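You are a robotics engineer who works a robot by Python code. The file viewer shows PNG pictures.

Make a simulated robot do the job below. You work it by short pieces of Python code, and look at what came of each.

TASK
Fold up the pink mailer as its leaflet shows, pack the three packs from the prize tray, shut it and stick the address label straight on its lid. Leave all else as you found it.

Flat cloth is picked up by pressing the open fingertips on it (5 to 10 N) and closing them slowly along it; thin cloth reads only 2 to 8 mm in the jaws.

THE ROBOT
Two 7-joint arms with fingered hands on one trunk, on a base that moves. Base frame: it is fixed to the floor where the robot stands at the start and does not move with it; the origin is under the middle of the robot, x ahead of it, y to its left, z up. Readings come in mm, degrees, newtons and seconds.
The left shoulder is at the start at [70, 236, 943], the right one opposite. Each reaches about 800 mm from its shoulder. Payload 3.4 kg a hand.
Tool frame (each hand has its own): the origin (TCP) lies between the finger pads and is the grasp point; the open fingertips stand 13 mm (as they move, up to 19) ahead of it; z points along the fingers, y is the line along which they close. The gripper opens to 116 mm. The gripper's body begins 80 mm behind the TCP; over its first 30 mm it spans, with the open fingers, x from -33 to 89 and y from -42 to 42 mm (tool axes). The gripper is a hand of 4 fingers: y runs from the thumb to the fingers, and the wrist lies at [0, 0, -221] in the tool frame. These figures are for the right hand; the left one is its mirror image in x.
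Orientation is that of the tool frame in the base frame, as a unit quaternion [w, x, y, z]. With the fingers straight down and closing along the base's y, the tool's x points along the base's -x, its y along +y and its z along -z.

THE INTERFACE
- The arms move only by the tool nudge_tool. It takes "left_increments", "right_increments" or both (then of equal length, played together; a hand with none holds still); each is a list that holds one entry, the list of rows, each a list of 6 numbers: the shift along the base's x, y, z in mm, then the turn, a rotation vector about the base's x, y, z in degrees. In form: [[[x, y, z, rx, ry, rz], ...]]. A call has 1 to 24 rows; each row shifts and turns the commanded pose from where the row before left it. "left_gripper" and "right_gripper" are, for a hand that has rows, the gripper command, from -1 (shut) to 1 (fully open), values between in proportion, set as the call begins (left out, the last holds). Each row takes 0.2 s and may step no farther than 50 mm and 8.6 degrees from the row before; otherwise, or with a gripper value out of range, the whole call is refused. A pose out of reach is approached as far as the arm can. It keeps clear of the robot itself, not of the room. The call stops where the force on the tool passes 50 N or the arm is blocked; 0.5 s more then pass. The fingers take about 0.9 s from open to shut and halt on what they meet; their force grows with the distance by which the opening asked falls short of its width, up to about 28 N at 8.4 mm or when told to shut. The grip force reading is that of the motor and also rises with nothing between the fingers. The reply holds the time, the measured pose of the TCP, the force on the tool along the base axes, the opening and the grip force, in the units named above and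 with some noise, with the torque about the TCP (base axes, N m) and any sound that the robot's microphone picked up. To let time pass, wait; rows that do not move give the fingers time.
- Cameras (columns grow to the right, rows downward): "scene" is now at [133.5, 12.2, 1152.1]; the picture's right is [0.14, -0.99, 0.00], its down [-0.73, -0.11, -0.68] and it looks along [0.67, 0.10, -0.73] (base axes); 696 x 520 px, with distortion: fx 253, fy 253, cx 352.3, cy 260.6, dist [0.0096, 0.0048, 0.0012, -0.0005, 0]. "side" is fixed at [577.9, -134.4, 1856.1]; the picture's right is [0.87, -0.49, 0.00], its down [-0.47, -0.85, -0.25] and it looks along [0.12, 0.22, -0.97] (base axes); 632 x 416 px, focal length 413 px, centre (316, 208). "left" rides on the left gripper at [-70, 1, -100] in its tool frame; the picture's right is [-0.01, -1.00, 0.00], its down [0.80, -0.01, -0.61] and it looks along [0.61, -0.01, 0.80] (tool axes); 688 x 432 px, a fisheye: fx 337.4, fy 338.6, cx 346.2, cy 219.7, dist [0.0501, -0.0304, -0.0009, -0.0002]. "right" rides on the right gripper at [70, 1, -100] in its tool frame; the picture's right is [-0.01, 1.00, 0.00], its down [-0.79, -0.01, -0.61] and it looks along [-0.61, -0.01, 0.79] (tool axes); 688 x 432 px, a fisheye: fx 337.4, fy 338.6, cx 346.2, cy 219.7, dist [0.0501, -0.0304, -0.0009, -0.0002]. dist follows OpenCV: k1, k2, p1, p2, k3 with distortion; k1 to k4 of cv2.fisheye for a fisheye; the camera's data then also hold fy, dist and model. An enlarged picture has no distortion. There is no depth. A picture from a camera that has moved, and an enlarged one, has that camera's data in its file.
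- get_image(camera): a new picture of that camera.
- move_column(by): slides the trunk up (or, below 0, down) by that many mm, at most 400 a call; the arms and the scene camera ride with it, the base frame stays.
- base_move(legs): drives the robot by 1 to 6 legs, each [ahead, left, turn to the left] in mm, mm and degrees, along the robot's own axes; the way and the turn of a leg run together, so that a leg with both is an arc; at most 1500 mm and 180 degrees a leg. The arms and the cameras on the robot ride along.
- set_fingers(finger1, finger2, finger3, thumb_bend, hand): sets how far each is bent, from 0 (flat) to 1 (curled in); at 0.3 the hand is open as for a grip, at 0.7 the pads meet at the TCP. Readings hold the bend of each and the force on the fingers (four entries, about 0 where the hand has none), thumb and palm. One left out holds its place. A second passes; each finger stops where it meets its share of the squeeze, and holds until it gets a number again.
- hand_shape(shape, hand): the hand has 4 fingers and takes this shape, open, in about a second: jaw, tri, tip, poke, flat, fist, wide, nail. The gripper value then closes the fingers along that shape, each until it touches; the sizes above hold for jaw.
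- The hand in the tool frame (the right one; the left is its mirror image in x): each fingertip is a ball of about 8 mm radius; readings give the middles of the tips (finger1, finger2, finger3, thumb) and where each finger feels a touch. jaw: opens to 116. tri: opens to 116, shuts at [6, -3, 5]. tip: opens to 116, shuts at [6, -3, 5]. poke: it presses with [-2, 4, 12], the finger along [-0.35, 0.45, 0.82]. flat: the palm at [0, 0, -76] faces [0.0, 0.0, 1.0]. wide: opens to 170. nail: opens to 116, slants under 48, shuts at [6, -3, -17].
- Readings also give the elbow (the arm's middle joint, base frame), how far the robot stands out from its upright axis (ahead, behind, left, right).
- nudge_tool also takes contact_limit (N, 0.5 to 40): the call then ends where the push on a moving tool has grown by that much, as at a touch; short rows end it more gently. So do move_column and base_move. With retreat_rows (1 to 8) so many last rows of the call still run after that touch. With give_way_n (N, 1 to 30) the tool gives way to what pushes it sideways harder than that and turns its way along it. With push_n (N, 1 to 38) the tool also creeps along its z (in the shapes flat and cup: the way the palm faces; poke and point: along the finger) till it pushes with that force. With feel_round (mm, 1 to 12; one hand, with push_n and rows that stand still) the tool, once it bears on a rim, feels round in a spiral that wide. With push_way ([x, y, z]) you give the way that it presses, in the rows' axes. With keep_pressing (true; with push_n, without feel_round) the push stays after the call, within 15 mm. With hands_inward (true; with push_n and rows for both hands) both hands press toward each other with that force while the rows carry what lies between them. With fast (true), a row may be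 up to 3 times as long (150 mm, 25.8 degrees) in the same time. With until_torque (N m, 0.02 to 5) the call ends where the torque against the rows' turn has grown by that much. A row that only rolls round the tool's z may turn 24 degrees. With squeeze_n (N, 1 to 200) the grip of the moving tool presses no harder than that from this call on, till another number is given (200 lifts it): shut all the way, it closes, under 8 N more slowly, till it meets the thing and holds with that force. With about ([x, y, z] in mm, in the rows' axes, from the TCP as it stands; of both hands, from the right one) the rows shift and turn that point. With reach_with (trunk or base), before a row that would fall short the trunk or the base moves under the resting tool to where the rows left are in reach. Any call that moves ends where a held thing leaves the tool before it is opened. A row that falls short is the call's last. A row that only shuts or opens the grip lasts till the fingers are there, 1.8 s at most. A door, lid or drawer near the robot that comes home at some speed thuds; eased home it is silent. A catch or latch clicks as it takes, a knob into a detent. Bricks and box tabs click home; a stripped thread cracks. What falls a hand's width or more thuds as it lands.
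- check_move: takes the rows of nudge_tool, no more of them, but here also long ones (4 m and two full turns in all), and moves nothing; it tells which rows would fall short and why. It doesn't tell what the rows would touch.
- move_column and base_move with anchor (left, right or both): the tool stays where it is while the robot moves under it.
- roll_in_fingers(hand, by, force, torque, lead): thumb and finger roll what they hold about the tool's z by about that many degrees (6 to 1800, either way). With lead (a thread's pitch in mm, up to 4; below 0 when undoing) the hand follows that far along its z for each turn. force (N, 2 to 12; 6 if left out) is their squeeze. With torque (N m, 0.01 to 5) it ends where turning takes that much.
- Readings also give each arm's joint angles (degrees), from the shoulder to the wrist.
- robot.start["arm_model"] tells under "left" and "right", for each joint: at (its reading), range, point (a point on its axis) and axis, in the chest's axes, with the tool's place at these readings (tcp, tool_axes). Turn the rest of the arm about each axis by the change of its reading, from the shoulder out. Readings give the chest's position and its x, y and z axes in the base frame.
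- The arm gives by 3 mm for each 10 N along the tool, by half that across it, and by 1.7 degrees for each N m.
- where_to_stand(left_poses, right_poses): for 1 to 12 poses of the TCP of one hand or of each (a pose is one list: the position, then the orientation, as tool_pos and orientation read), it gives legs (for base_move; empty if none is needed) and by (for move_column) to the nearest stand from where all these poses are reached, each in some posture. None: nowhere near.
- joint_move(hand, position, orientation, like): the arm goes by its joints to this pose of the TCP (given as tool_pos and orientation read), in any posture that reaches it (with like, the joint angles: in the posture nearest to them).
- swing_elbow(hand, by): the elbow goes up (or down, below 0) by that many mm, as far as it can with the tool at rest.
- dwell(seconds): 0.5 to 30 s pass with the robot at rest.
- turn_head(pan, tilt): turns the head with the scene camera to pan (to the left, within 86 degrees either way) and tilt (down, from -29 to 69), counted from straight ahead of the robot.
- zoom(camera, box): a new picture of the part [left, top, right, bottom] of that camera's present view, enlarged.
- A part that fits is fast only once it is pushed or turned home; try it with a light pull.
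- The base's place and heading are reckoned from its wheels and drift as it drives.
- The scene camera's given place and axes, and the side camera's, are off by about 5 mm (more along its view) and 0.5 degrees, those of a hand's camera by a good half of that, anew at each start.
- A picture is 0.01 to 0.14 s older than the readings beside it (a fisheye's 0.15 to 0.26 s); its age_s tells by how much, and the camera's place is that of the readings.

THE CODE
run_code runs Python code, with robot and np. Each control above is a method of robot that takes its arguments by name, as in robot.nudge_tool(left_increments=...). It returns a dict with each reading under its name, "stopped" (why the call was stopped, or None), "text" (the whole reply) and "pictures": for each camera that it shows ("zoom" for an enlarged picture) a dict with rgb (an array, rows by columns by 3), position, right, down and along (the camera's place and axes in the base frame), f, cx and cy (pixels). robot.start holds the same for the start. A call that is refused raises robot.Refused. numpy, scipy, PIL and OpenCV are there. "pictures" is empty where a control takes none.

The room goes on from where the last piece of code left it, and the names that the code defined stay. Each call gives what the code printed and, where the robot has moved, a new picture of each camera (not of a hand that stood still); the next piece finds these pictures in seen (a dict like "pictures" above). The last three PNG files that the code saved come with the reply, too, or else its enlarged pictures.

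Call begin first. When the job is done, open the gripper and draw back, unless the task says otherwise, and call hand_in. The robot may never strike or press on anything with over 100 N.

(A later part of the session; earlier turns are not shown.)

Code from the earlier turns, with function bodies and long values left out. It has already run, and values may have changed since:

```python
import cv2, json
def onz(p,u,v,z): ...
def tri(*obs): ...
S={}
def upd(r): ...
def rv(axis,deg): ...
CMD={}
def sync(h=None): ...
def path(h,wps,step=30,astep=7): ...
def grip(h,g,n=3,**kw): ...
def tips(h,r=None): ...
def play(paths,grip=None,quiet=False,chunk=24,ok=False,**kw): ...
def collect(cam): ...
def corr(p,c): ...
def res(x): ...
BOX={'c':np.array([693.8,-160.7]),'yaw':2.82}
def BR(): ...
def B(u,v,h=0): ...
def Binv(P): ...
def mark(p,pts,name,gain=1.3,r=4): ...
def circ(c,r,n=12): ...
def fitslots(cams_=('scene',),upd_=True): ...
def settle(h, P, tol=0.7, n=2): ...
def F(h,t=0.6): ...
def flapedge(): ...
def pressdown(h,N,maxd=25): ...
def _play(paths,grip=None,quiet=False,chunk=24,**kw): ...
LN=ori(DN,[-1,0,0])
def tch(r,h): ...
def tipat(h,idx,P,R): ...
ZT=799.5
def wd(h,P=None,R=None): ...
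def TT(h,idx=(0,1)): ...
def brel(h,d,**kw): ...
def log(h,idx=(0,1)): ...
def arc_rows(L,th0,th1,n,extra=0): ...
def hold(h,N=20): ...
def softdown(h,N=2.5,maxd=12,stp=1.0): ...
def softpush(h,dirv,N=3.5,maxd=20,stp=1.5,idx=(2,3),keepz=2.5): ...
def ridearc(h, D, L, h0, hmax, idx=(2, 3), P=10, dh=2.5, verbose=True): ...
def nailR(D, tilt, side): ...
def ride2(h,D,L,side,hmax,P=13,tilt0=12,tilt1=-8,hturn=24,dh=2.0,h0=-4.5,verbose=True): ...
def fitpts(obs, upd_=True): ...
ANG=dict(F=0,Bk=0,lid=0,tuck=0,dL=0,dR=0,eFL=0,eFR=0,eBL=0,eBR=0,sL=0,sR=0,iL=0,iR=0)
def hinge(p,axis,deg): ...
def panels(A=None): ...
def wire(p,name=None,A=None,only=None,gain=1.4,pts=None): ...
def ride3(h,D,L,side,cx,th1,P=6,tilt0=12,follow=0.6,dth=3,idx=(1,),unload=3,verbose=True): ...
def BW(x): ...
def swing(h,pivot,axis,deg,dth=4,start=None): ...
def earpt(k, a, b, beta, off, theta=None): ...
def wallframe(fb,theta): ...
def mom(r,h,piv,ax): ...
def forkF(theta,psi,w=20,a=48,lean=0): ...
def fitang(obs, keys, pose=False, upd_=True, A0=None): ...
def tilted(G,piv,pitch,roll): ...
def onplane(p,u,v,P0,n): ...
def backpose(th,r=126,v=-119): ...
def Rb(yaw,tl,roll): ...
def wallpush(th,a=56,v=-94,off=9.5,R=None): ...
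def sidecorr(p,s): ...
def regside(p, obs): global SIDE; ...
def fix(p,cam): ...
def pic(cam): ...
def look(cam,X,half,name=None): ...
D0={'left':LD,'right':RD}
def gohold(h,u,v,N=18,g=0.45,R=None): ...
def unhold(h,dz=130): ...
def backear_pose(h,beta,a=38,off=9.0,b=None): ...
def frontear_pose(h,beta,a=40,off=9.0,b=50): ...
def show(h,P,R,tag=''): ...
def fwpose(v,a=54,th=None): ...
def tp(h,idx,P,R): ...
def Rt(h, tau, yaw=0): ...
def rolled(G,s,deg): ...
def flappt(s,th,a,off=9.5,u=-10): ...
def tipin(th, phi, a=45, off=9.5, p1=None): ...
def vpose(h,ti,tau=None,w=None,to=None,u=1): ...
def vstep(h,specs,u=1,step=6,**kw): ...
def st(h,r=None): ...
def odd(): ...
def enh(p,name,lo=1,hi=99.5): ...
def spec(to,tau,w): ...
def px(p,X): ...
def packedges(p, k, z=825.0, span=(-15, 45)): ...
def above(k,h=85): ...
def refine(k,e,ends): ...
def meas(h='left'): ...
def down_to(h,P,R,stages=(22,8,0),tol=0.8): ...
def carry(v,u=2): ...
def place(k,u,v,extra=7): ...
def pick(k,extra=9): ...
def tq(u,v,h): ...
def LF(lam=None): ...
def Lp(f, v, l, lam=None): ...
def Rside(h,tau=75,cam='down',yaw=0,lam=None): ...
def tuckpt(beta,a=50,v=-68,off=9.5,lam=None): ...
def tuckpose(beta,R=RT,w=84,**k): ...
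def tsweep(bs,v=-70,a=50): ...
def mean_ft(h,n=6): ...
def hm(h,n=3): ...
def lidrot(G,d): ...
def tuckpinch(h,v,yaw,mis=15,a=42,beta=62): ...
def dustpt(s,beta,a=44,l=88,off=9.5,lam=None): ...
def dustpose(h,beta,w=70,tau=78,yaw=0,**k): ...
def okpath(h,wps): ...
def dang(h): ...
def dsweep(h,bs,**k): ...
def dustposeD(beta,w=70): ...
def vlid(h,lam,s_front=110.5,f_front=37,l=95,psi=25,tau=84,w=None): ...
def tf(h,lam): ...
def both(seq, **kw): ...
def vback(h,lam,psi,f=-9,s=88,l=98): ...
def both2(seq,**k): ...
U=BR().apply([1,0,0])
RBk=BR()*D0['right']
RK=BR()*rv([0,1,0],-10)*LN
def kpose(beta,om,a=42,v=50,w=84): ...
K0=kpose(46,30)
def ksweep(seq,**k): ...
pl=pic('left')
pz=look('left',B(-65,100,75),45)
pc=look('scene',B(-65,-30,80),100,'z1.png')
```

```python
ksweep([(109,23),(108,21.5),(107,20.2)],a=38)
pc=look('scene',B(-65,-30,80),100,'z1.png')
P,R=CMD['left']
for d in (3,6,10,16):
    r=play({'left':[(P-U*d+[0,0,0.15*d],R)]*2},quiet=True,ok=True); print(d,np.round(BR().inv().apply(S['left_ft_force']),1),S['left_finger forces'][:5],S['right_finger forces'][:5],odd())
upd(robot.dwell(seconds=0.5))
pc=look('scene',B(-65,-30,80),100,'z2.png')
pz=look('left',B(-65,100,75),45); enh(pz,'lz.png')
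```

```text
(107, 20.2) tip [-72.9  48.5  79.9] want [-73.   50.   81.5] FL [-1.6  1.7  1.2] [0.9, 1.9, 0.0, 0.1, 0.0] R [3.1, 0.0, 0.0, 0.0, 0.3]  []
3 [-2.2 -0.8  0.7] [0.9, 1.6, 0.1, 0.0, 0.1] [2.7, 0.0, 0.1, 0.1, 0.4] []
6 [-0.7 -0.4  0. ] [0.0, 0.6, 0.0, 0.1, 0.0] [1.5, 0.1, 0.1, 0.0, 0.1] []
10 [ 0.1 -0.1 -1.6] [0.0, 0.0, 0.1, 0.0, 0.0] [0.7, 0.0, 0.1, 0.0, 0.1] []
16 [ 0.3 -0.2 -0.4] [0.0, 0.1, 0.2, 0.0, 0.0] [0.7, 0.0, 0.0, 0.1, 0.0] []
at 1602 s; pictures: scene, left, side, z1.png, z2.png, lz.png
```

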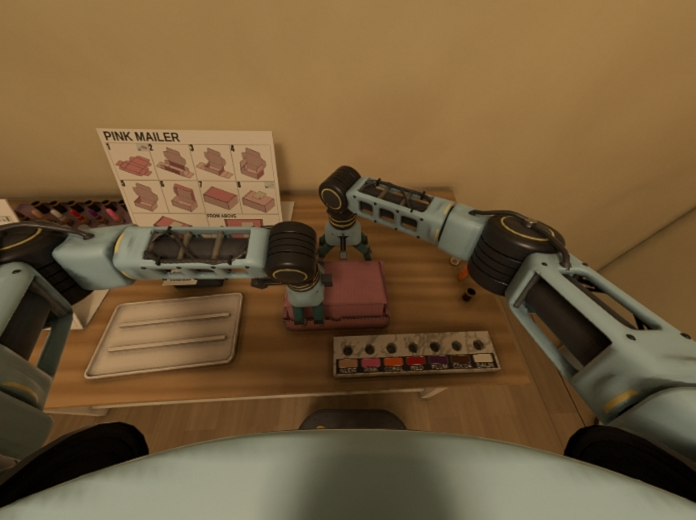

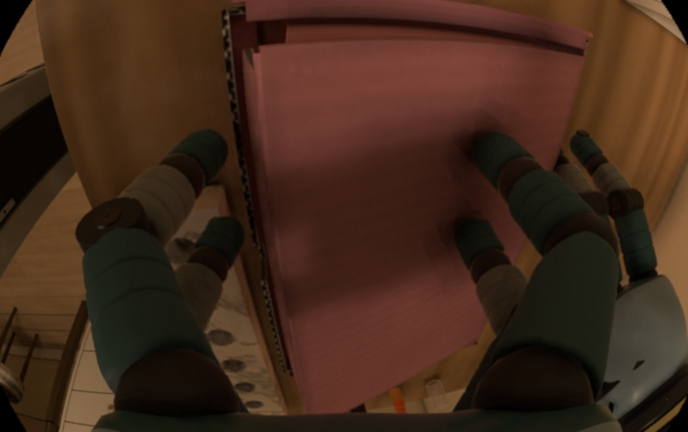

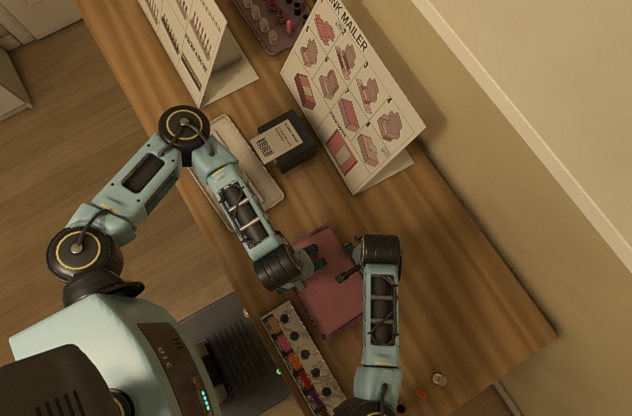

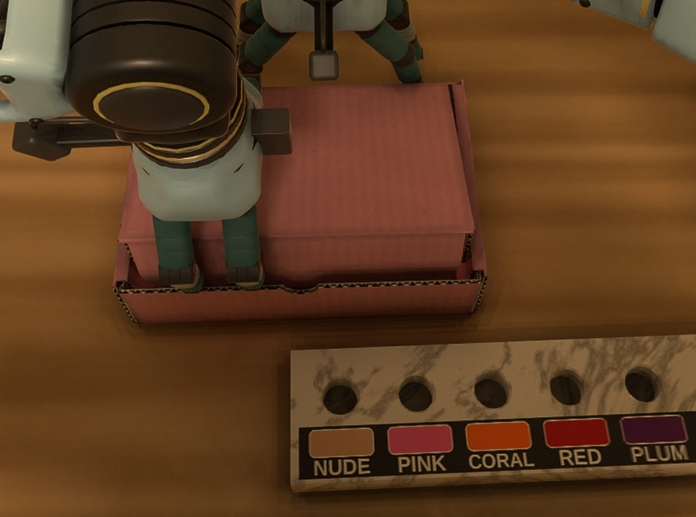

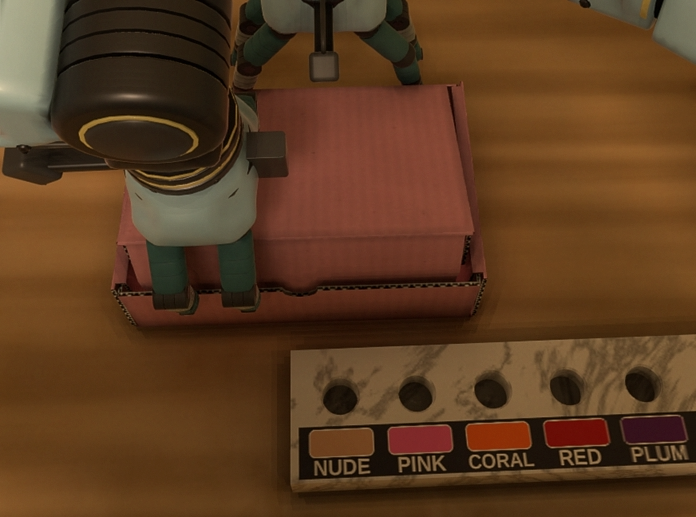

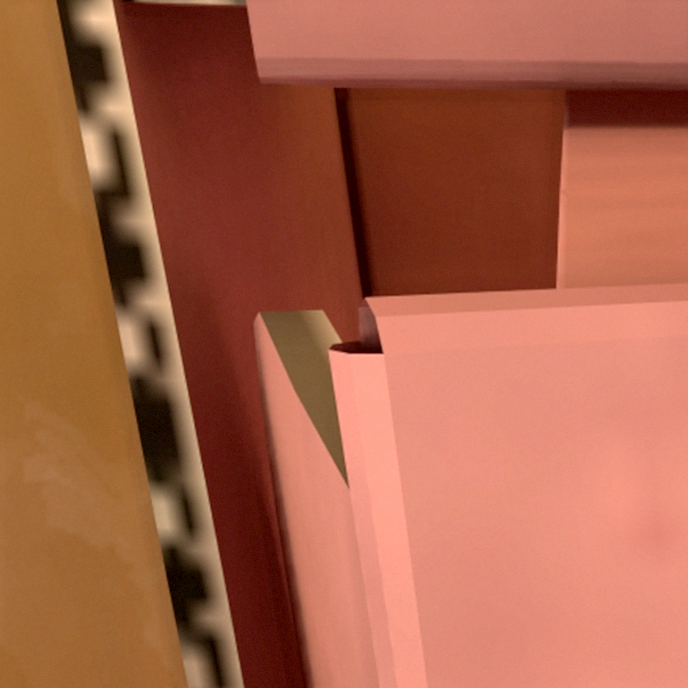

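```python
P,R=CMD['right']
r=play({'right':path('right',[(P+U*12,R),(P+U*15+[0,0,100],R),(B(60,-230,190),R)],step=20)},quiet=True)
def lpose(om,l=130,v=0,w=84): return (Lp(-10,v,l,om-90)-RK.apply([0,w/2+8,5]),RK)
P,R=CMD['left']
r=play({'left':path('left',[(P+[0,0,65],R),(lpose(28)[0],RK)],step=15)},quiet=True); upd(robot.dwell(seconds=0.5))
def lsweep(oms):
    off=(CMD['left'][0]-meas('left'))*[0.6,0.6,0.0]+[0,0,ZOFF]
    r=play({'left':path('left',[(lpose(o)[0]+off,RK) for o in oms],step=4)},quiet=True,ok=True); upd(robot.dwell(seconds=0.5))
    q=Binv(np.mean(tips('left')[:2],0)); f=BR().inv().apply(S['left_ft_force'])
    print(oms[-1],'tip',np.round(q,1),'F',np.round(f,1),S['left_finger forces'][:5],r['stopped'] or '',odd()); return f[2]
ZOFF=(CMD['left'][0]-meas('left'))[2]
for oms in ([24,21,18],[16,14,12],[10,8],[6.5,5],[4,3],[2],[1],[0],[-1]):
    if lsweep(oms)>9: break
pc=look('scene',B(-40,0,70),130,'z1.png')
pz=look('left',B(-62,100,70),40); enh(pz,'lz.png')
```

```text
18 tip [-46.6   1.8 120.7] F [0.5 1.8 1.7] [0.9, 0.8, 0.0, 0.1, 0.1]  []
12 tip [-51.   -0.5 108.1] F [ 1.6 -0.8  1. ] [1.0, 0.9, 0.0, 0.0, 0.1]  []
8 tip [-52.8  -0.4  99.5] F [0.7 1.3 2. ] [0.0, 1.7, 0.1, 0.1, 0.1]  []
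5 tip [-55.4  -0.4  93.2] F [ 0.1 -0.4  0.3] [0.0, 1.1, 0.0, 0.0, 0.1]  []
3 tip [-54.6   0.   89.4] F [ 0.1 -0.   1.5] [0.0, 1.3, 0.1, 0.0, 0.0]  []
2 tip [-55.7  -0.3  86.8] F [-0.1 -0.2 -0.1] [0.0, 0.4, 0.1, 0.0, 0.1]  []
1 tip [-55.7  -0.9  83.5] F [-0.3  0.4  1.1] [0.0, 1.6, 0.1, 0.0, 0.1]  []
0 tip [-56.    0.1  80.9] F [-0.1 -1.2  2.5] [0.0, 1.3, 0.0, 0.1, 0.1]  []
-1 tip [-55.6   0.1  78.9] F [1.  0.6 1.3] [0.1, 1.7, 0.1, 0.0, 0.1]  []
at 1624 s; pictures: scene, right, left, side, z1.png, lz.png
```

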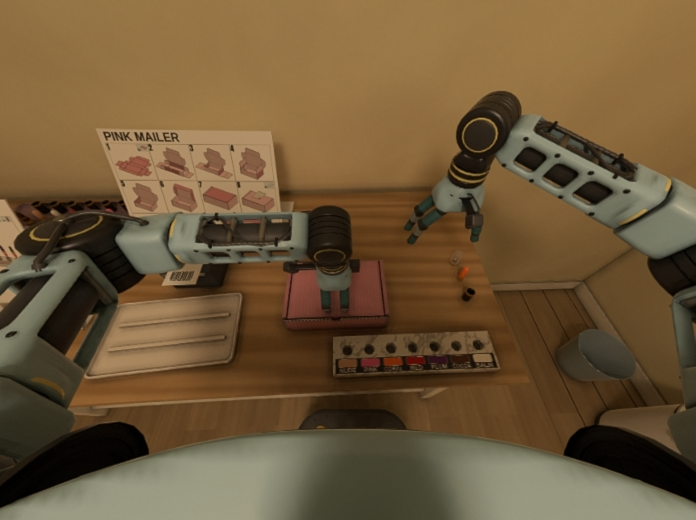

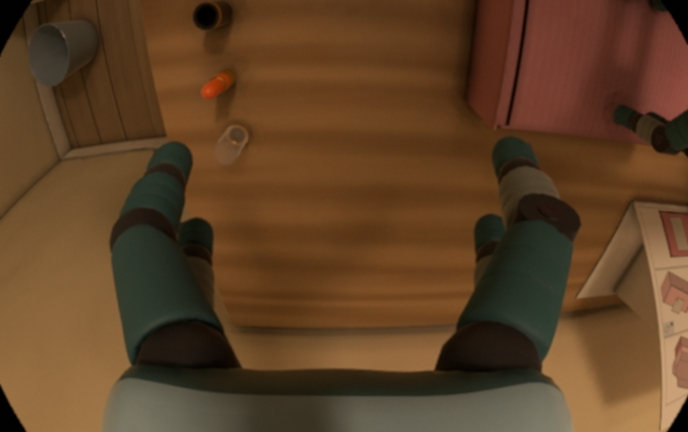

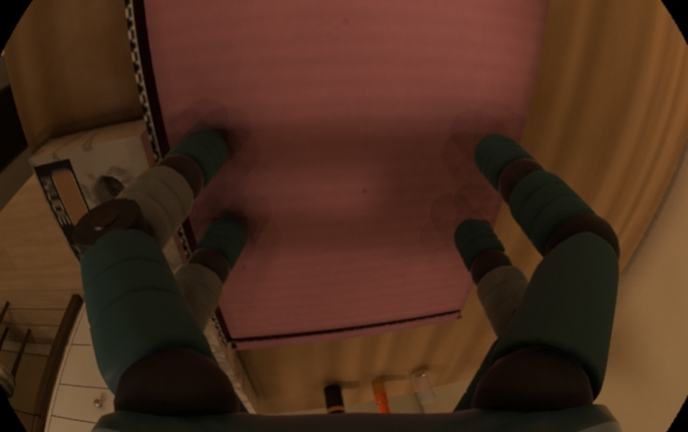

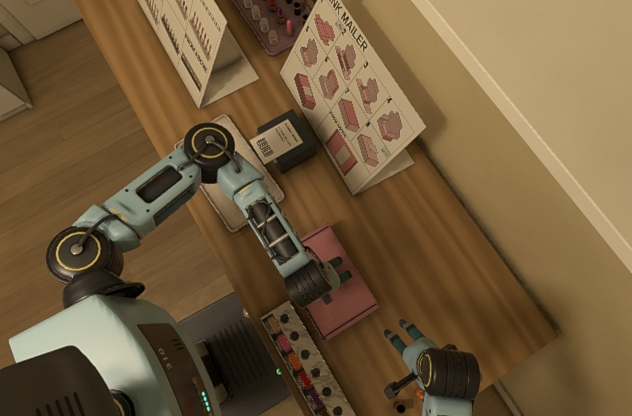

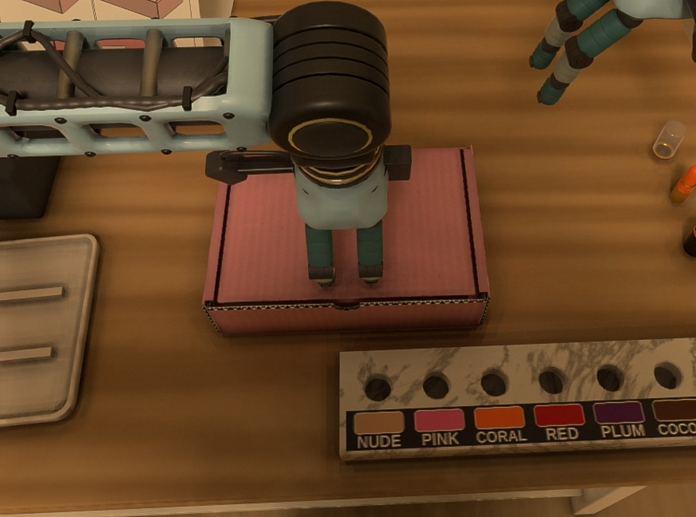

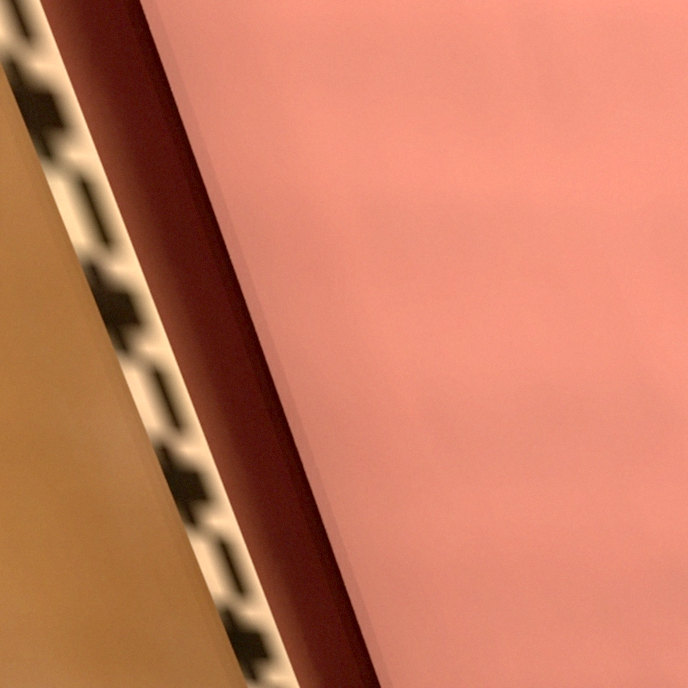

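```python
for oms in ([-1.6],[-2.2],[-2.8],[-3.4],[-4.0]):
    if lsweep(oms)>6: break
upd(robot.dwell(seconds=1.5))
for oms in ([-1.5],[-0.5],[0.5],[1.5],[3],[6]): lsweep(oms)
P,R=CMD['left']
r=play({'left':path('left',[(P+[0,0,50],R),(B(-20,210,150),BR()*rv([0,0,1],-45)*D0['left'])],step=20)},quiet=True); upd(robot.dwell(seconds=2))
pc=look('scene',B(0,0,70),140,'z1.png')
pl=pic('left'); pr=pic('right')
pz=look('left',B(-30,105,70),90); enh(pz,'lz.png')
ps=look('side',B(0,0,70),150,'z2.png')
```

```text
-1.6 tip [-55.8  -0.7  78.8] F [ 0.2 -0.6  1.6] [0.0, 1.3, 0.1, 0.1, 0.0]  []
-2.2 tip [-56.5  -1.   75.4] F [-0.1  0.6  2.6] [0.1, 2.1, 0.1, 0.0, 0.0]  []
-2.8 tip [-56.7  -1.   75.2] F [ 0.6 -0.   5.3] [0.1, 4.7, 0.1, 0.0, 0.0]  []
-3.4 tip [-55.5  -0.1  75.9] F [ 0.9 -0.7  7.7] [0.5, 5.9, 0.0, 0.0, 0.0]  []
-1.5 tip [-55.9  -0.8  77. ] F [ 1.2  1.  -0.5] [0.1, 0.0, 0.0, 0.0, 0.0]  []
-0.5 tip [-56.    0.7  78.4] F [-0.  -0.1  0. ] [0.1, 0.0, 0.0, 0.0, 0.0]  []
0.5 tip [-56.4  -0.8  80.7] F [ 0.6  0.9 -0.2] [0.1, 0.0, 0.0, 0.0, 0.0]  []
1.5 tip [-54.2   1.1  82.2] F [-0.6  0.2  0. ] [0.1, 0.0, 0.1, 0.1, 0.1]  []
3 tip [-56.8   0.5  86.5] F [ 0.   0.5 -0.4] [0.0, 0.0, 0.1, 0.0, 0.0]  []
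6 tip [-54.7  -1.   94. ] F [ 0.1 -0.   1.2] [0.0, 0.0, 0.1, 0.0, 0.0]  []
at 1644 s; pictures: scene, left, side, z1.png, lz.png, z2.png
```

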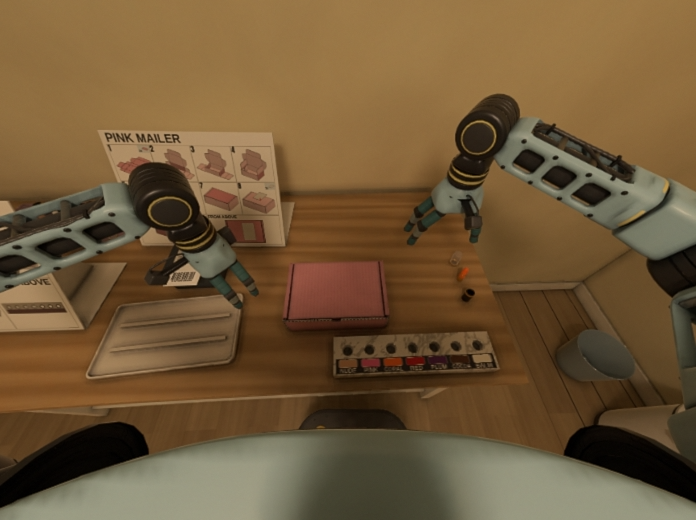

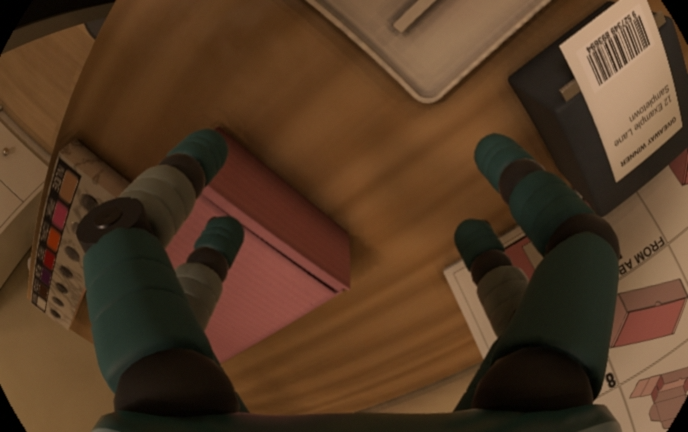

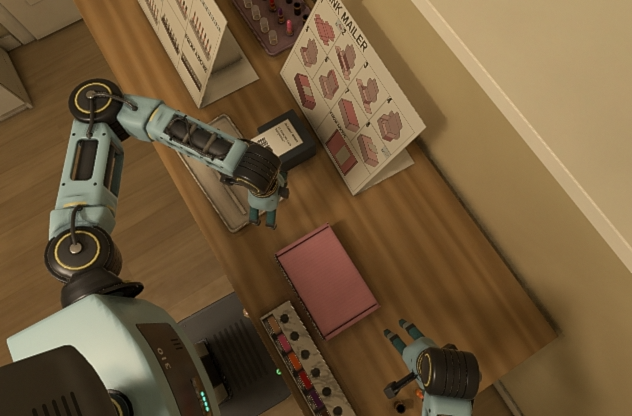

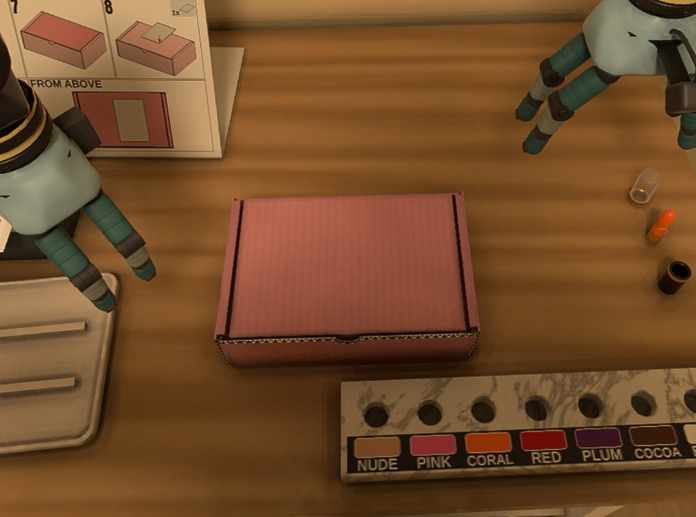

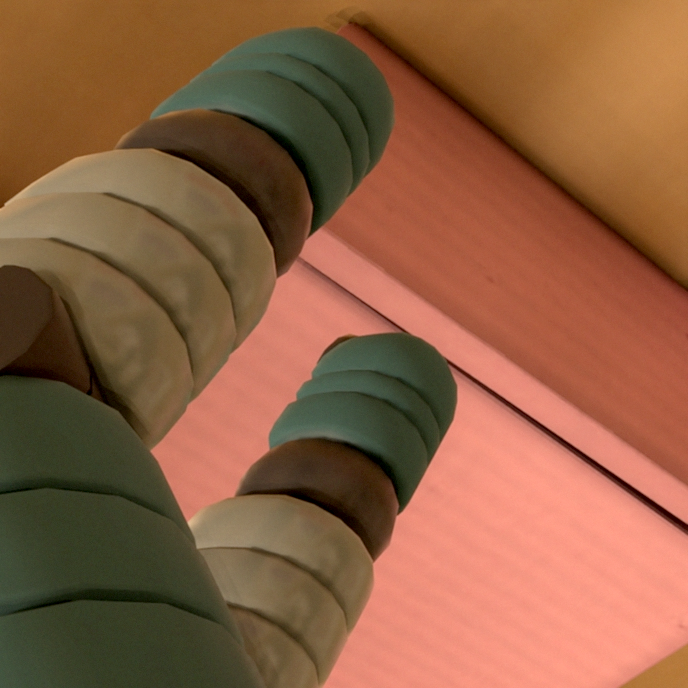

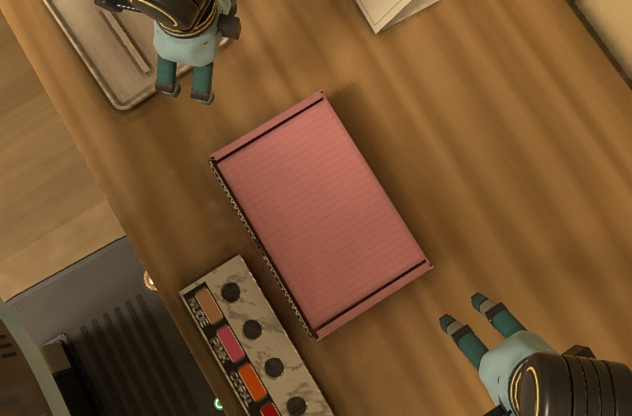

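```python
r=play({'left':path('left',[(np.array([600,215,ZT+175]),rv([0,1,0],-12)*D0['left'])],step=20)},grip={'left':1},quiet=True); upd(robot.dwell(seconds=0.7))
pl=pic('left')
pz=look('left',[815,165,ZT+45],70,'lz.png')
pz2=look('left',[690,290,870],80,'lz2.png')
pc=look('scene',[815,170,ZT+45],75,'z1.png')
```

```text
at 1646 s; pictures: scene, left, side, lz.png, lz2.png, z1.png
```

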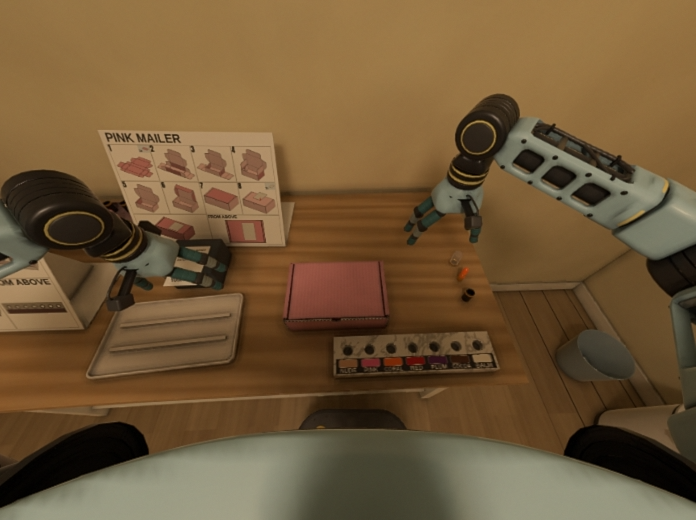

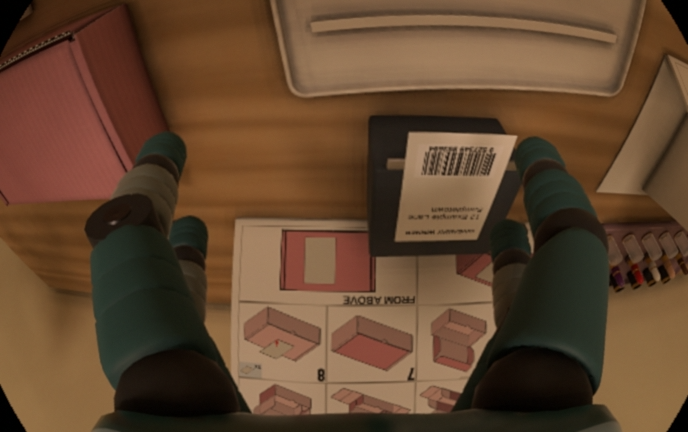

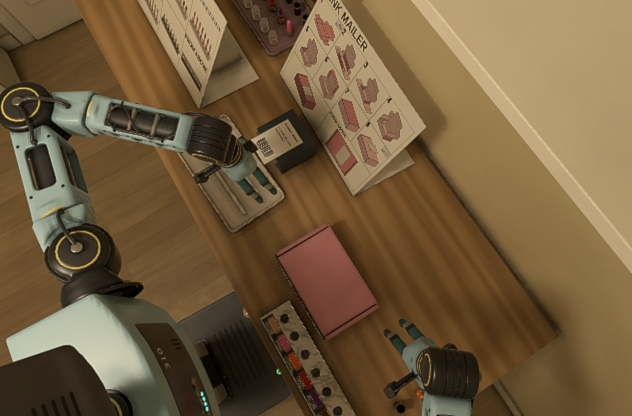

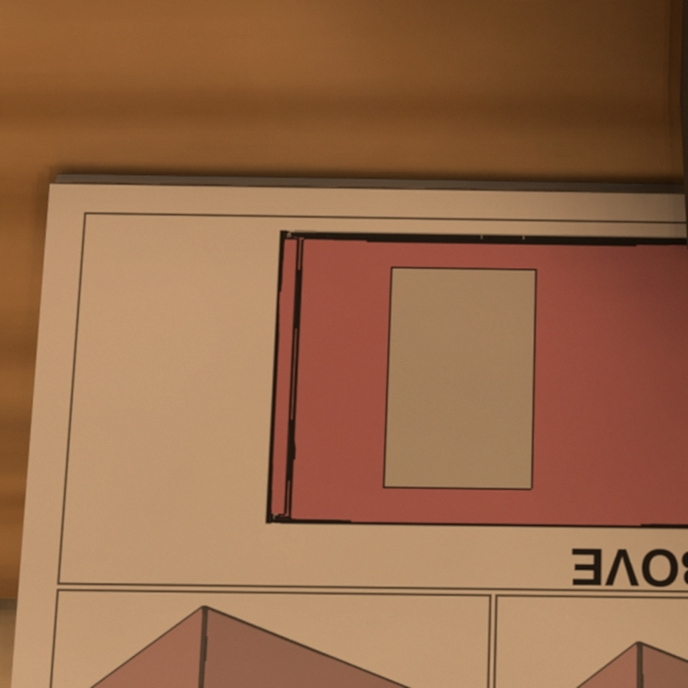

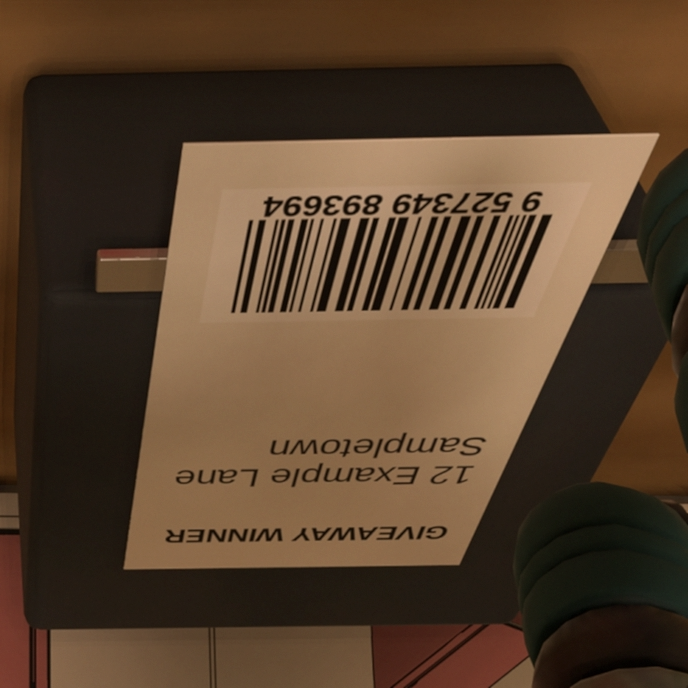

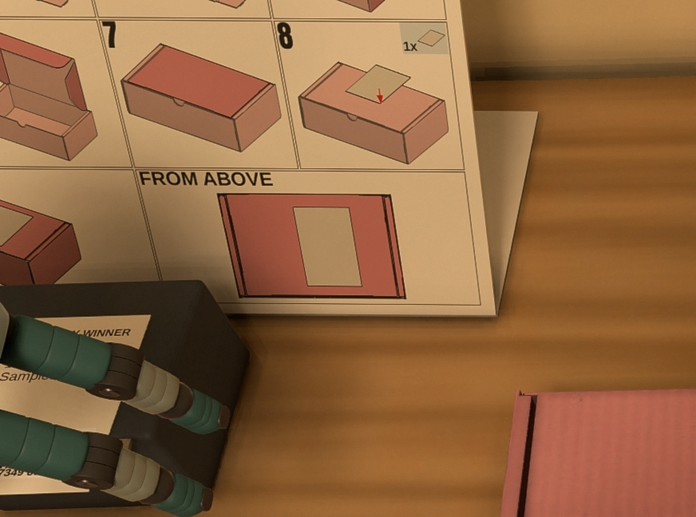

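```python
Hm=cv2.getPerspectiveTransform(np.float32([(218,194),(390,194),(406,299),(240,297)]),np.float32([(76.5,117),(76.5,-117),(-74.5,-117),(-74.5,117)]))
lb=cv2.perspectiveTransform(np.float32([[(293,207),(350,207),(362,287),(307,286)]]),Hm)[0]; print(np.round(lb,1),lb.mean(0))
H2=cv2.getPerspectiveTransform(np.float32([(266,523),(280,230),(503,236),(497,525)]),np.float32([(76.5,-117),(-74.5,-117),(-74.5,0),(76.5,0)]))
lb2=cv2.perspectiveTransform(np.float32([[(384,487),(391,267),(537,269),(532,489)]]),H2)[0]; print(np.round(lb2,1),lb2.mean(0))
r=play({'left':path('left',[(np.array([560,360,ZT+190]),rv([0,1,0],-12)*D0['left'])],step=20)},quiet=True); upd(robot.dwell(seconds=0.7))
pz3=look('left',[690,290,870],80,'lz3.png')
pc=look('scene',[700,290,860],90,'z1.png')
ps=look('side',[700,290,860],90,'z2.png')
```

```text
[[ 58.2  17.1]
 [ 58.3 -60.5]
 [-57.3 -58.5]
 [-56.7  18.3]] [  0.6 -20.9]
[[ 57.9 -58.3]
 [-56.3 -58.6]
 [-57.2  18.4]
 [ 58.1  17.7]] [  0.6 -20.2]
at 1649 s; pictures: scene, left, side, lz3.png, z1.png, z2.png
```

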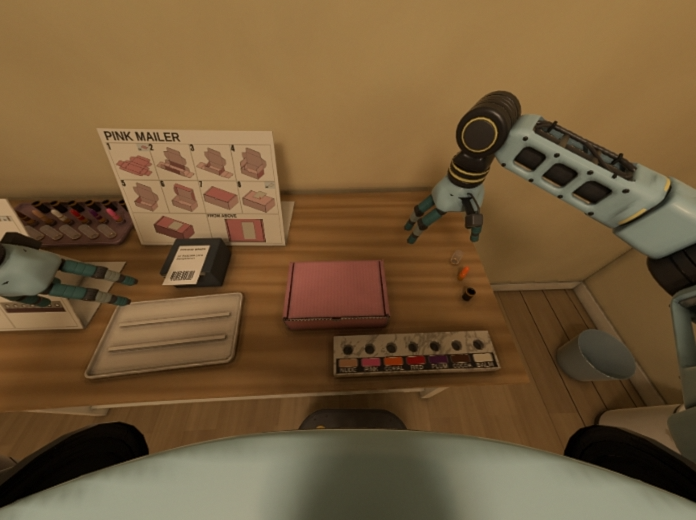

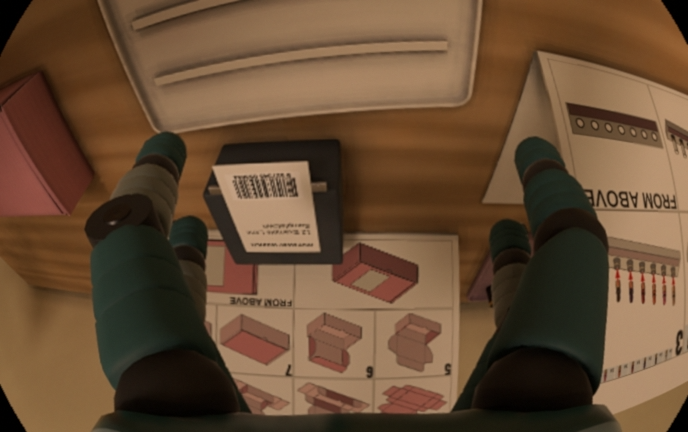

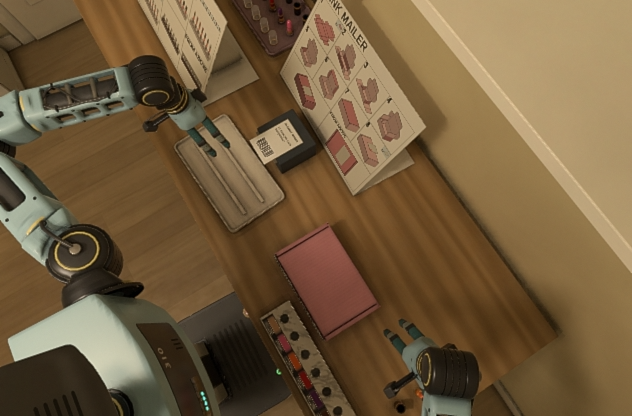

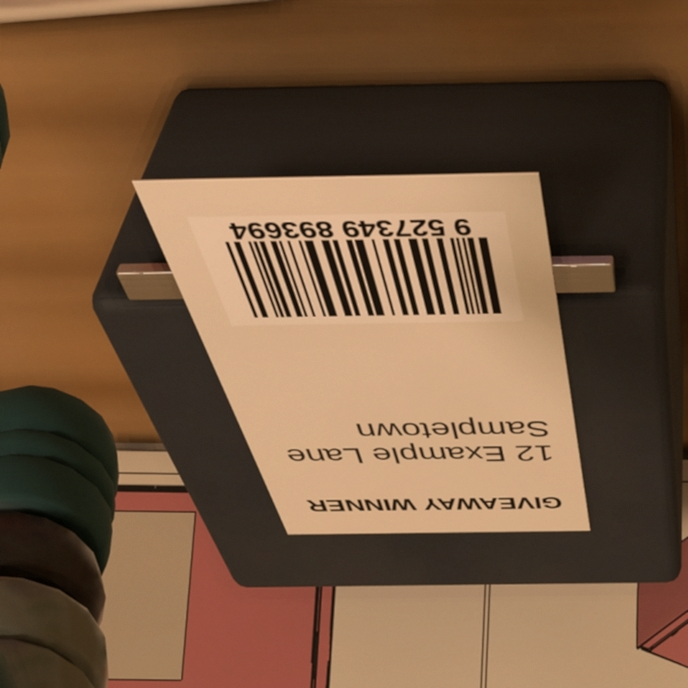

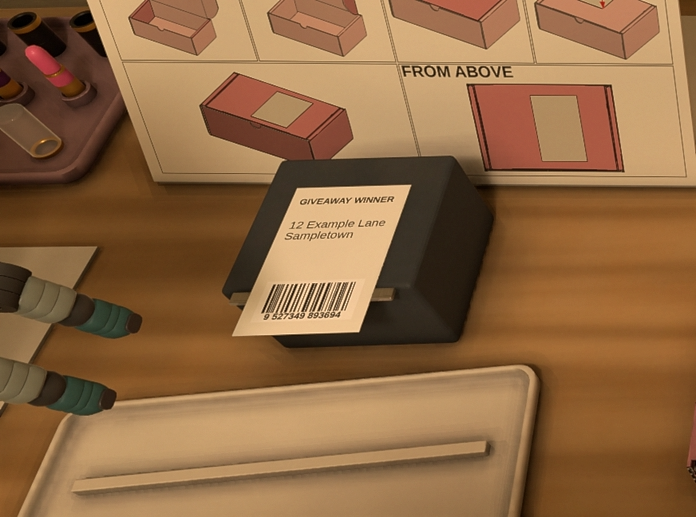

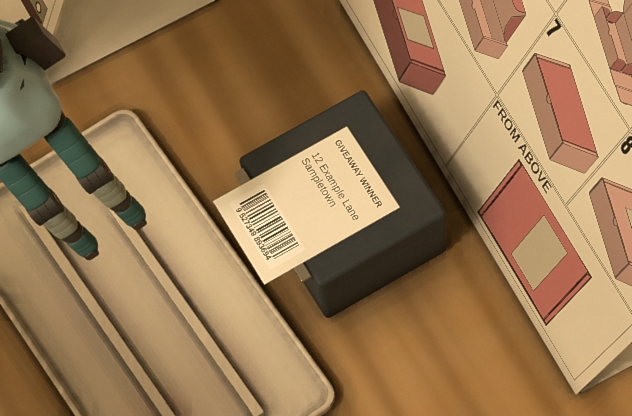

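```python
o={'FR':((pz2,183,143),(pz3,133,181),(pc,360,332)),'FL':((pz2,659,133),(pz3,539,172),(pc,232,336)),
   'BR':((pz2,123,569),(pz3,287,534),(pc,411,185)),'BL':((pz2,460,565),(pz3,590,531),(pc,297,187)),
   'barR_front':((pz2,97,259),(pz3,117,271),(pc,394,296)),'barR_back':((pz2,96,292),(pz3,124,299),(pc,397,288))}
LB={}
for k,v in o.items():
    t=tri(*v); LB[k]=t[0]; print(k,t, tri(*v[:2]))
```

```text
FR (array([639.3, 255. , 872.5]), [0.5, 1.0, 1.1]) (array([639. , 255.3, 873.7]), [0.5, 0.5])
FL (array([636.3, 331.8, 873. ]), [0.5, 0.8, 0.9]) (array([636. , 331.9, 873.9]), [0.4, 0.4])
BR (array([752.9, 258.9, 874.4]), [0.6, 1.2, 1.7]) (array([753.5, 259.3, 874.9]), [0.3, 0.3])
BL (array([751. , 335.7, 874.3]), [0.7, 1.0, 1.5]) (array([750.4, 336. , 875.4]), [0.4, 0.4])
barR_front (array([665.4, 243.5, 870.8]), [0.7, 0.6, 0.6]) (array([664.3, 244. , 872.3]), [0.2, 0.2])
barR_back (array([671.4, 243.4, 872.2]), [1.2, 1.0, 1.5]) (array([670. , 244.2, 874.6]), [0.2, 0.2])
at 1649 s; pictures: none, as the robot has not moved
```

```python
LY=2.1
LFm=(LB['FR']+LB['FL'])/2; LFm=np.array([637.6,293.5,873.6])
def labelgrip(front,yaw,pitch=0,mis=25,d=11):
    # front: middle of the label's front edge; pitch>0: far end lower
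    Lf=rv([0,0,1],yaw)*rv([0,1,0],pitch)
    R=Lf*rv([0,1,0],-(90-mis))*LN
    return (np.array(front)+Lf.apply([d,0,0])-R.apply([0,0,3]),R)
GLb=labelgrip(LFm,LY); show('left',*GLb); zl=GLb[1].apply([0,0,1])
def overbox(pitch,gap):
    far=B(57.8,-20.5,70.5+gap); Lf=BR()*rv([0,1,0],pitch)
    return labelgrip(far-Lf.apply([114.5,0,0]),BOX['yaw'],pitch)
for p,g in ((20,30),(20,0),(10,0)): show('left',*overbox(p,g))
def P7(G):
    q=G[1].as_quat(); return [*map(float,G[0]),float(q[3]),*map(float,q[:3])]
pre=(GLb[0]+[-45,0,8],GLb[1])
okpath('left',[(np.array([590,300,980.]),BR()*rv([0,1,0],-20)*LN),(pre[0]+[0,0,40],pre[1]),pre,GLb,(GLb[0]+[-60,0,50],GLb[1]),overbox(20,50),overbox(20,0),overbox(10,0)])
w=robot.where_to_stand(left_poses=[P7(g) for g in (pre,GLb,(GLb[0]+[-90,0,50],GLb[1]),overbox(20,40),overbox(10,0),(overbox(10,0)[0]+[-50,0,20],overbox(10,0)[1]))]); print(w['text'][:400])
```

```text
B [ 29.  366.4  75.4] z [ 0.9  0.  -0.4] y [-0.4 -0.  -0.9] x [ 0. -1.  0.] wd 317.0
 B [-41.6 -20.5 138. ] z [ 0.7  0.  -0.7] y [-0.7 -0.  -0.7] x [ 0. -1.  0.] wd 286.0
 B [-41.6 -20.5 108. ] z [ 0.7  0.  -0.7] y [-0.7 -0.  -0.7] x [ 0. -1.  0.] wd 298.0
 B [-46.6 -20.5  90.2] z [ 0.8  0.  -0.6] y [-0.6 -0.  -0.8] x [ 0. -1.  0.] wd 310.0
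left left hand would fall short: row 6, 7, 8 (row 6: joint 4 at its end (1 is at the shoulder); short by 361.0 mm and 19.0 degrees; another posture of the arm reaches the last pose; with reach_with the robot looks for a place from which the rows are in reach)
legs: []
by: 100.0
at 1649 s; pictures: scene, side
```

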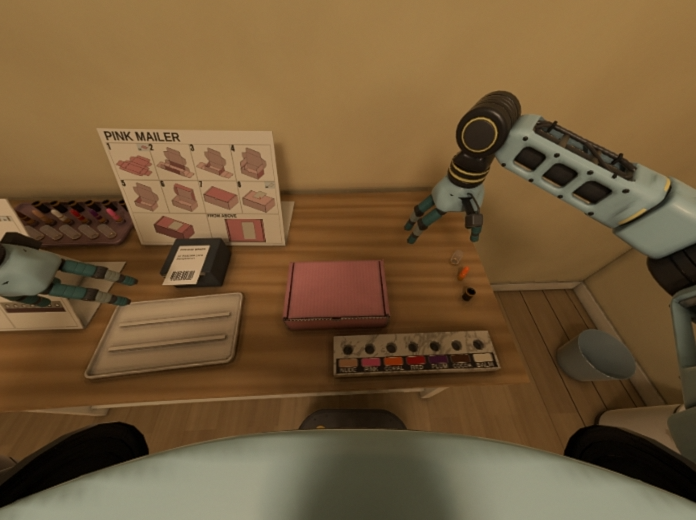

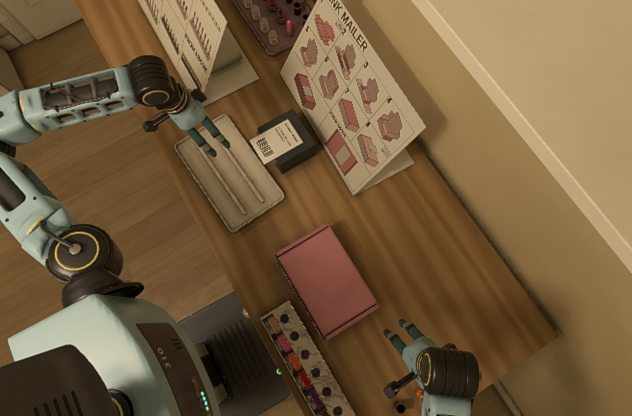

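```python
r=upd(robot.base_move(legs=[[-100,15,0]])); sync(); print(r['stopped'],S['robot x, y, heading'],S['chest position'])
wl=[(np.array([560,320,990.]),rv([0,0,1],-50)*D0['left']),(np.array([570,300,975.]),BR()*rv([0,1,0],-25)*LN),(pre[0]+[-10,0,35],pre[1]),(pre[0]+[-10,0,5],pre[1])]
if okpath('left',wl+[GLb,(GLb[0]+[-60,0,50],GLb[1]),(np.array([590,100,940.]),overbox(20,50)[1]),overbox(20,50),overbox(20,0),overbox(10,0)]):
    r=play({'left':path('left',wl,step=20,astep=7)},grip={'left':34/58-1},quiet=True); upd(robot.dwell(seconds=0.7))
print(S['left_tool_pos'],S['left_joint angles'])
pl=pic('left'); mark(pl,[LB[k] for k in LB],'lm.png')
pz=look('left',[670,293,872],70); mark(pz,[LB[k] for k in LB],'lz.png')
pc=look('scene',[680,290,870],90); mark(pc,[LB[k] for k in LB],'z1.png')
```

```text
None [118.0, -93.6, -0.9] [122.9, -93.9, 1193.6]
left every row is in reach
[587.5, 293.0, 889.9] [69.9, 95.3, -116.2, 124.9, -36.4, -37.7, -60.4]
at 1657 s; pictures: scene, right, left, side, lm.png, lz.png, z1.png
```

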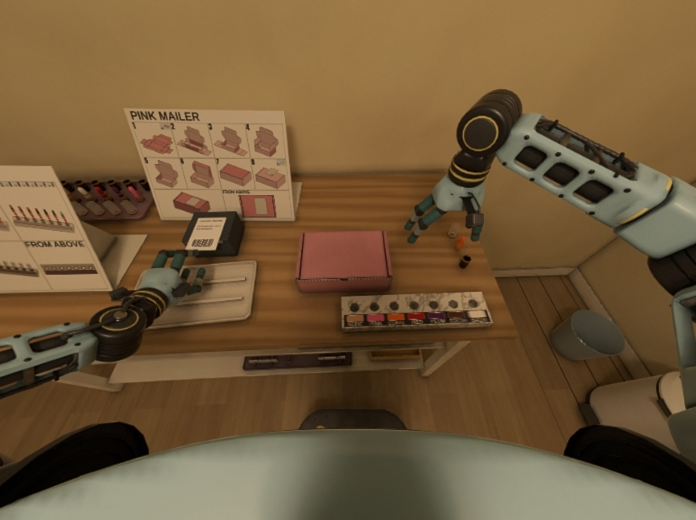

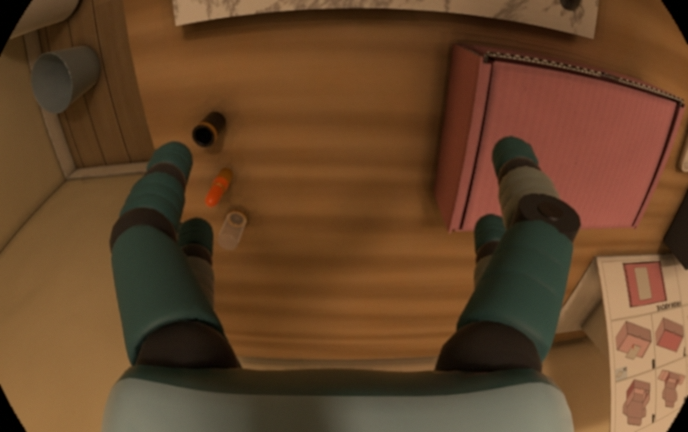

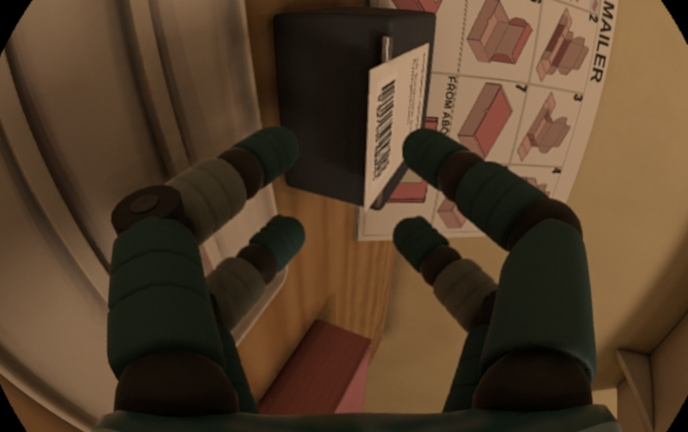

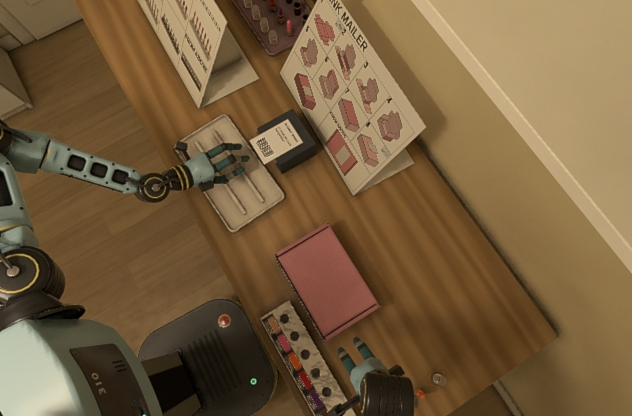

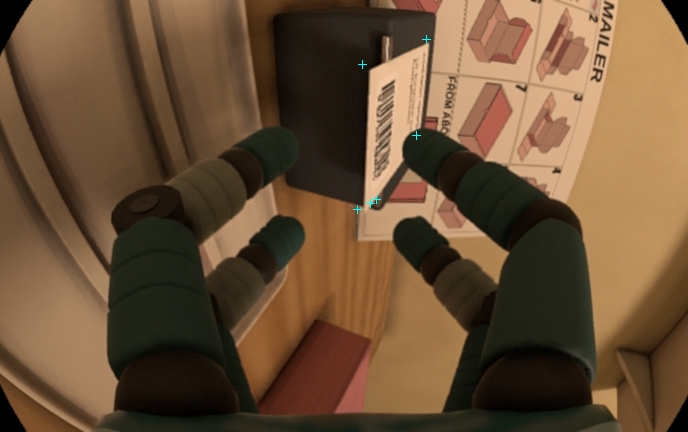

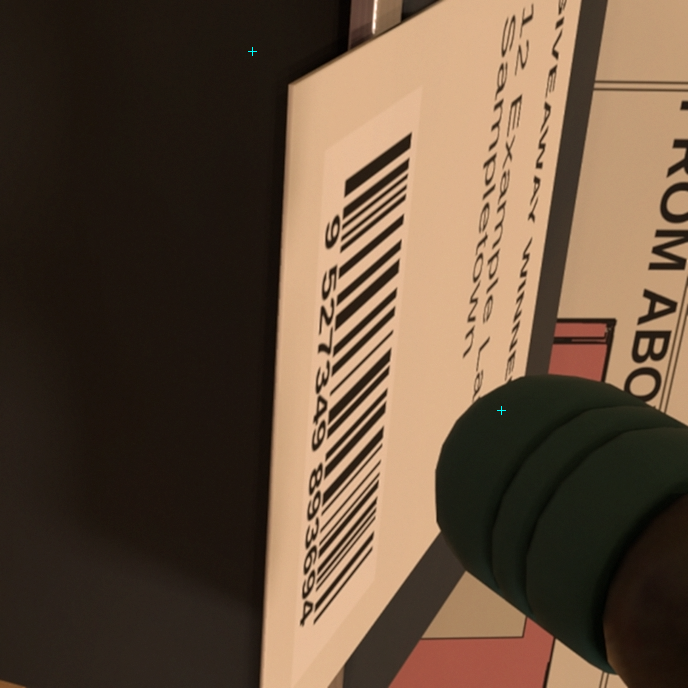

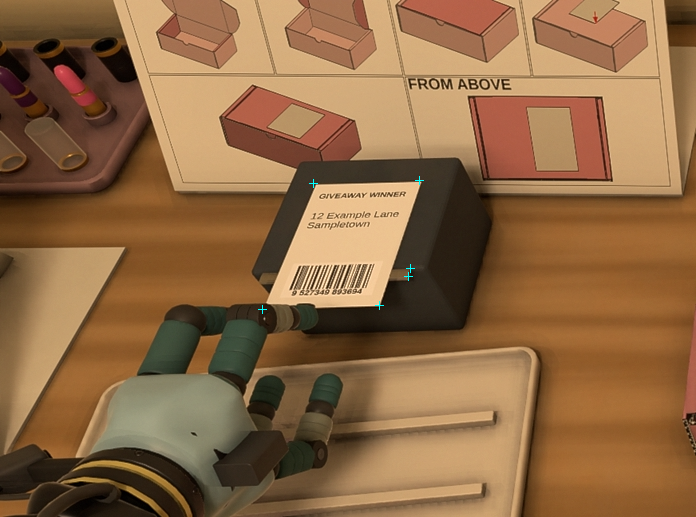

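```python
t1=tri((pz,289,84),(pc,266.5,307)); t2=tri((pl,364.5,207),(pc,382,307)); t3=tri((pl,429,43),(pc,316,182))
print(t1,t2,t3)
for z in (874,875): print(z,[np.round(onz(pc,*uv,z),1) for uv in ((266.5,307),(382,307),(421,182),(316,182))], np.round(onz(pz,289,84,z),1),np.round(onz(pl,364.5,207,z),1))
```

```text
(array([637.2, 328.6, 875.3]), [1.1, 1.1]) (array([640.4, 254.4, 873.7]), [3.0, 3.0]) (array([749.7, 332.6, 876.8]), [0.5, 0.5])
874 [array([637.2, 328.5, 874. ]), array([636.8, 251.5, 874. ]), array([751.6, 257.3, 874. ]), array([752. , 334.3, 874. ])] [643.2 328.1 874. ] [646.8 252.3 874. ]
875 [array([636.4, 327.6, 875. ]), array([636. , 250.9, 875. ]), array([750.6, 256.6, 875. ]), array([751. , 333.5, 875. ])] [640.6 328.6 875. ] [644.1 254.2 875. ]
at 1657 s; pictures: none, as the robot has not moved
```

```python
LFm=np.array([637.8,290.3,874.8]); MIS=20
GLb=labelgrip(LFm,LY,mis=MIS,d=11)
grip('left',26/58-1,n=3,quiet=True)
down_to('left',GLb[0]+[-28,0,4],GLb[1],stages=(0,))
down_to('left',GLb[0]+[-10,0,0.5],GLb[1],stages=(0,))
down_to('left',GLb[0],GLb[1],stages=(0,))
print(np.round(tips('left'),1))
pz=look('left',[650,290,874],45,'lz.png')
ps=look('side',[650,290,874],70,'z2.png')
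pc=look('scene',[650,290,860],70,'z1.png')
```

```text
stage 0 [ 1.5 -0.1  0.5] [0.3, -0.2, 1.0] [0.0, 0.0, 0.0, 0.0, 0.0, 0.1]
 stage 0 [-1.6  1.5 -1.5] [0.1, -0.3, -0.1] [0.0, 0.0, 0.0, 0.1, 0.0, 0.1]
 stage 0 [-0.3 -0.1  0.5] [-0.2, -0.4, -1.1] [0.1, 0.0, 0.0, 0.1, 0.0, 0.1]
[[641.7 308.7 855. ]
 [644.2 271.3 855.2]
 [658.4 272.  894.8]
 [657.2 308.2 893.4]]
at 1662 s; pictures: scene, left, side, lz.png, z2.png, z1.png
```

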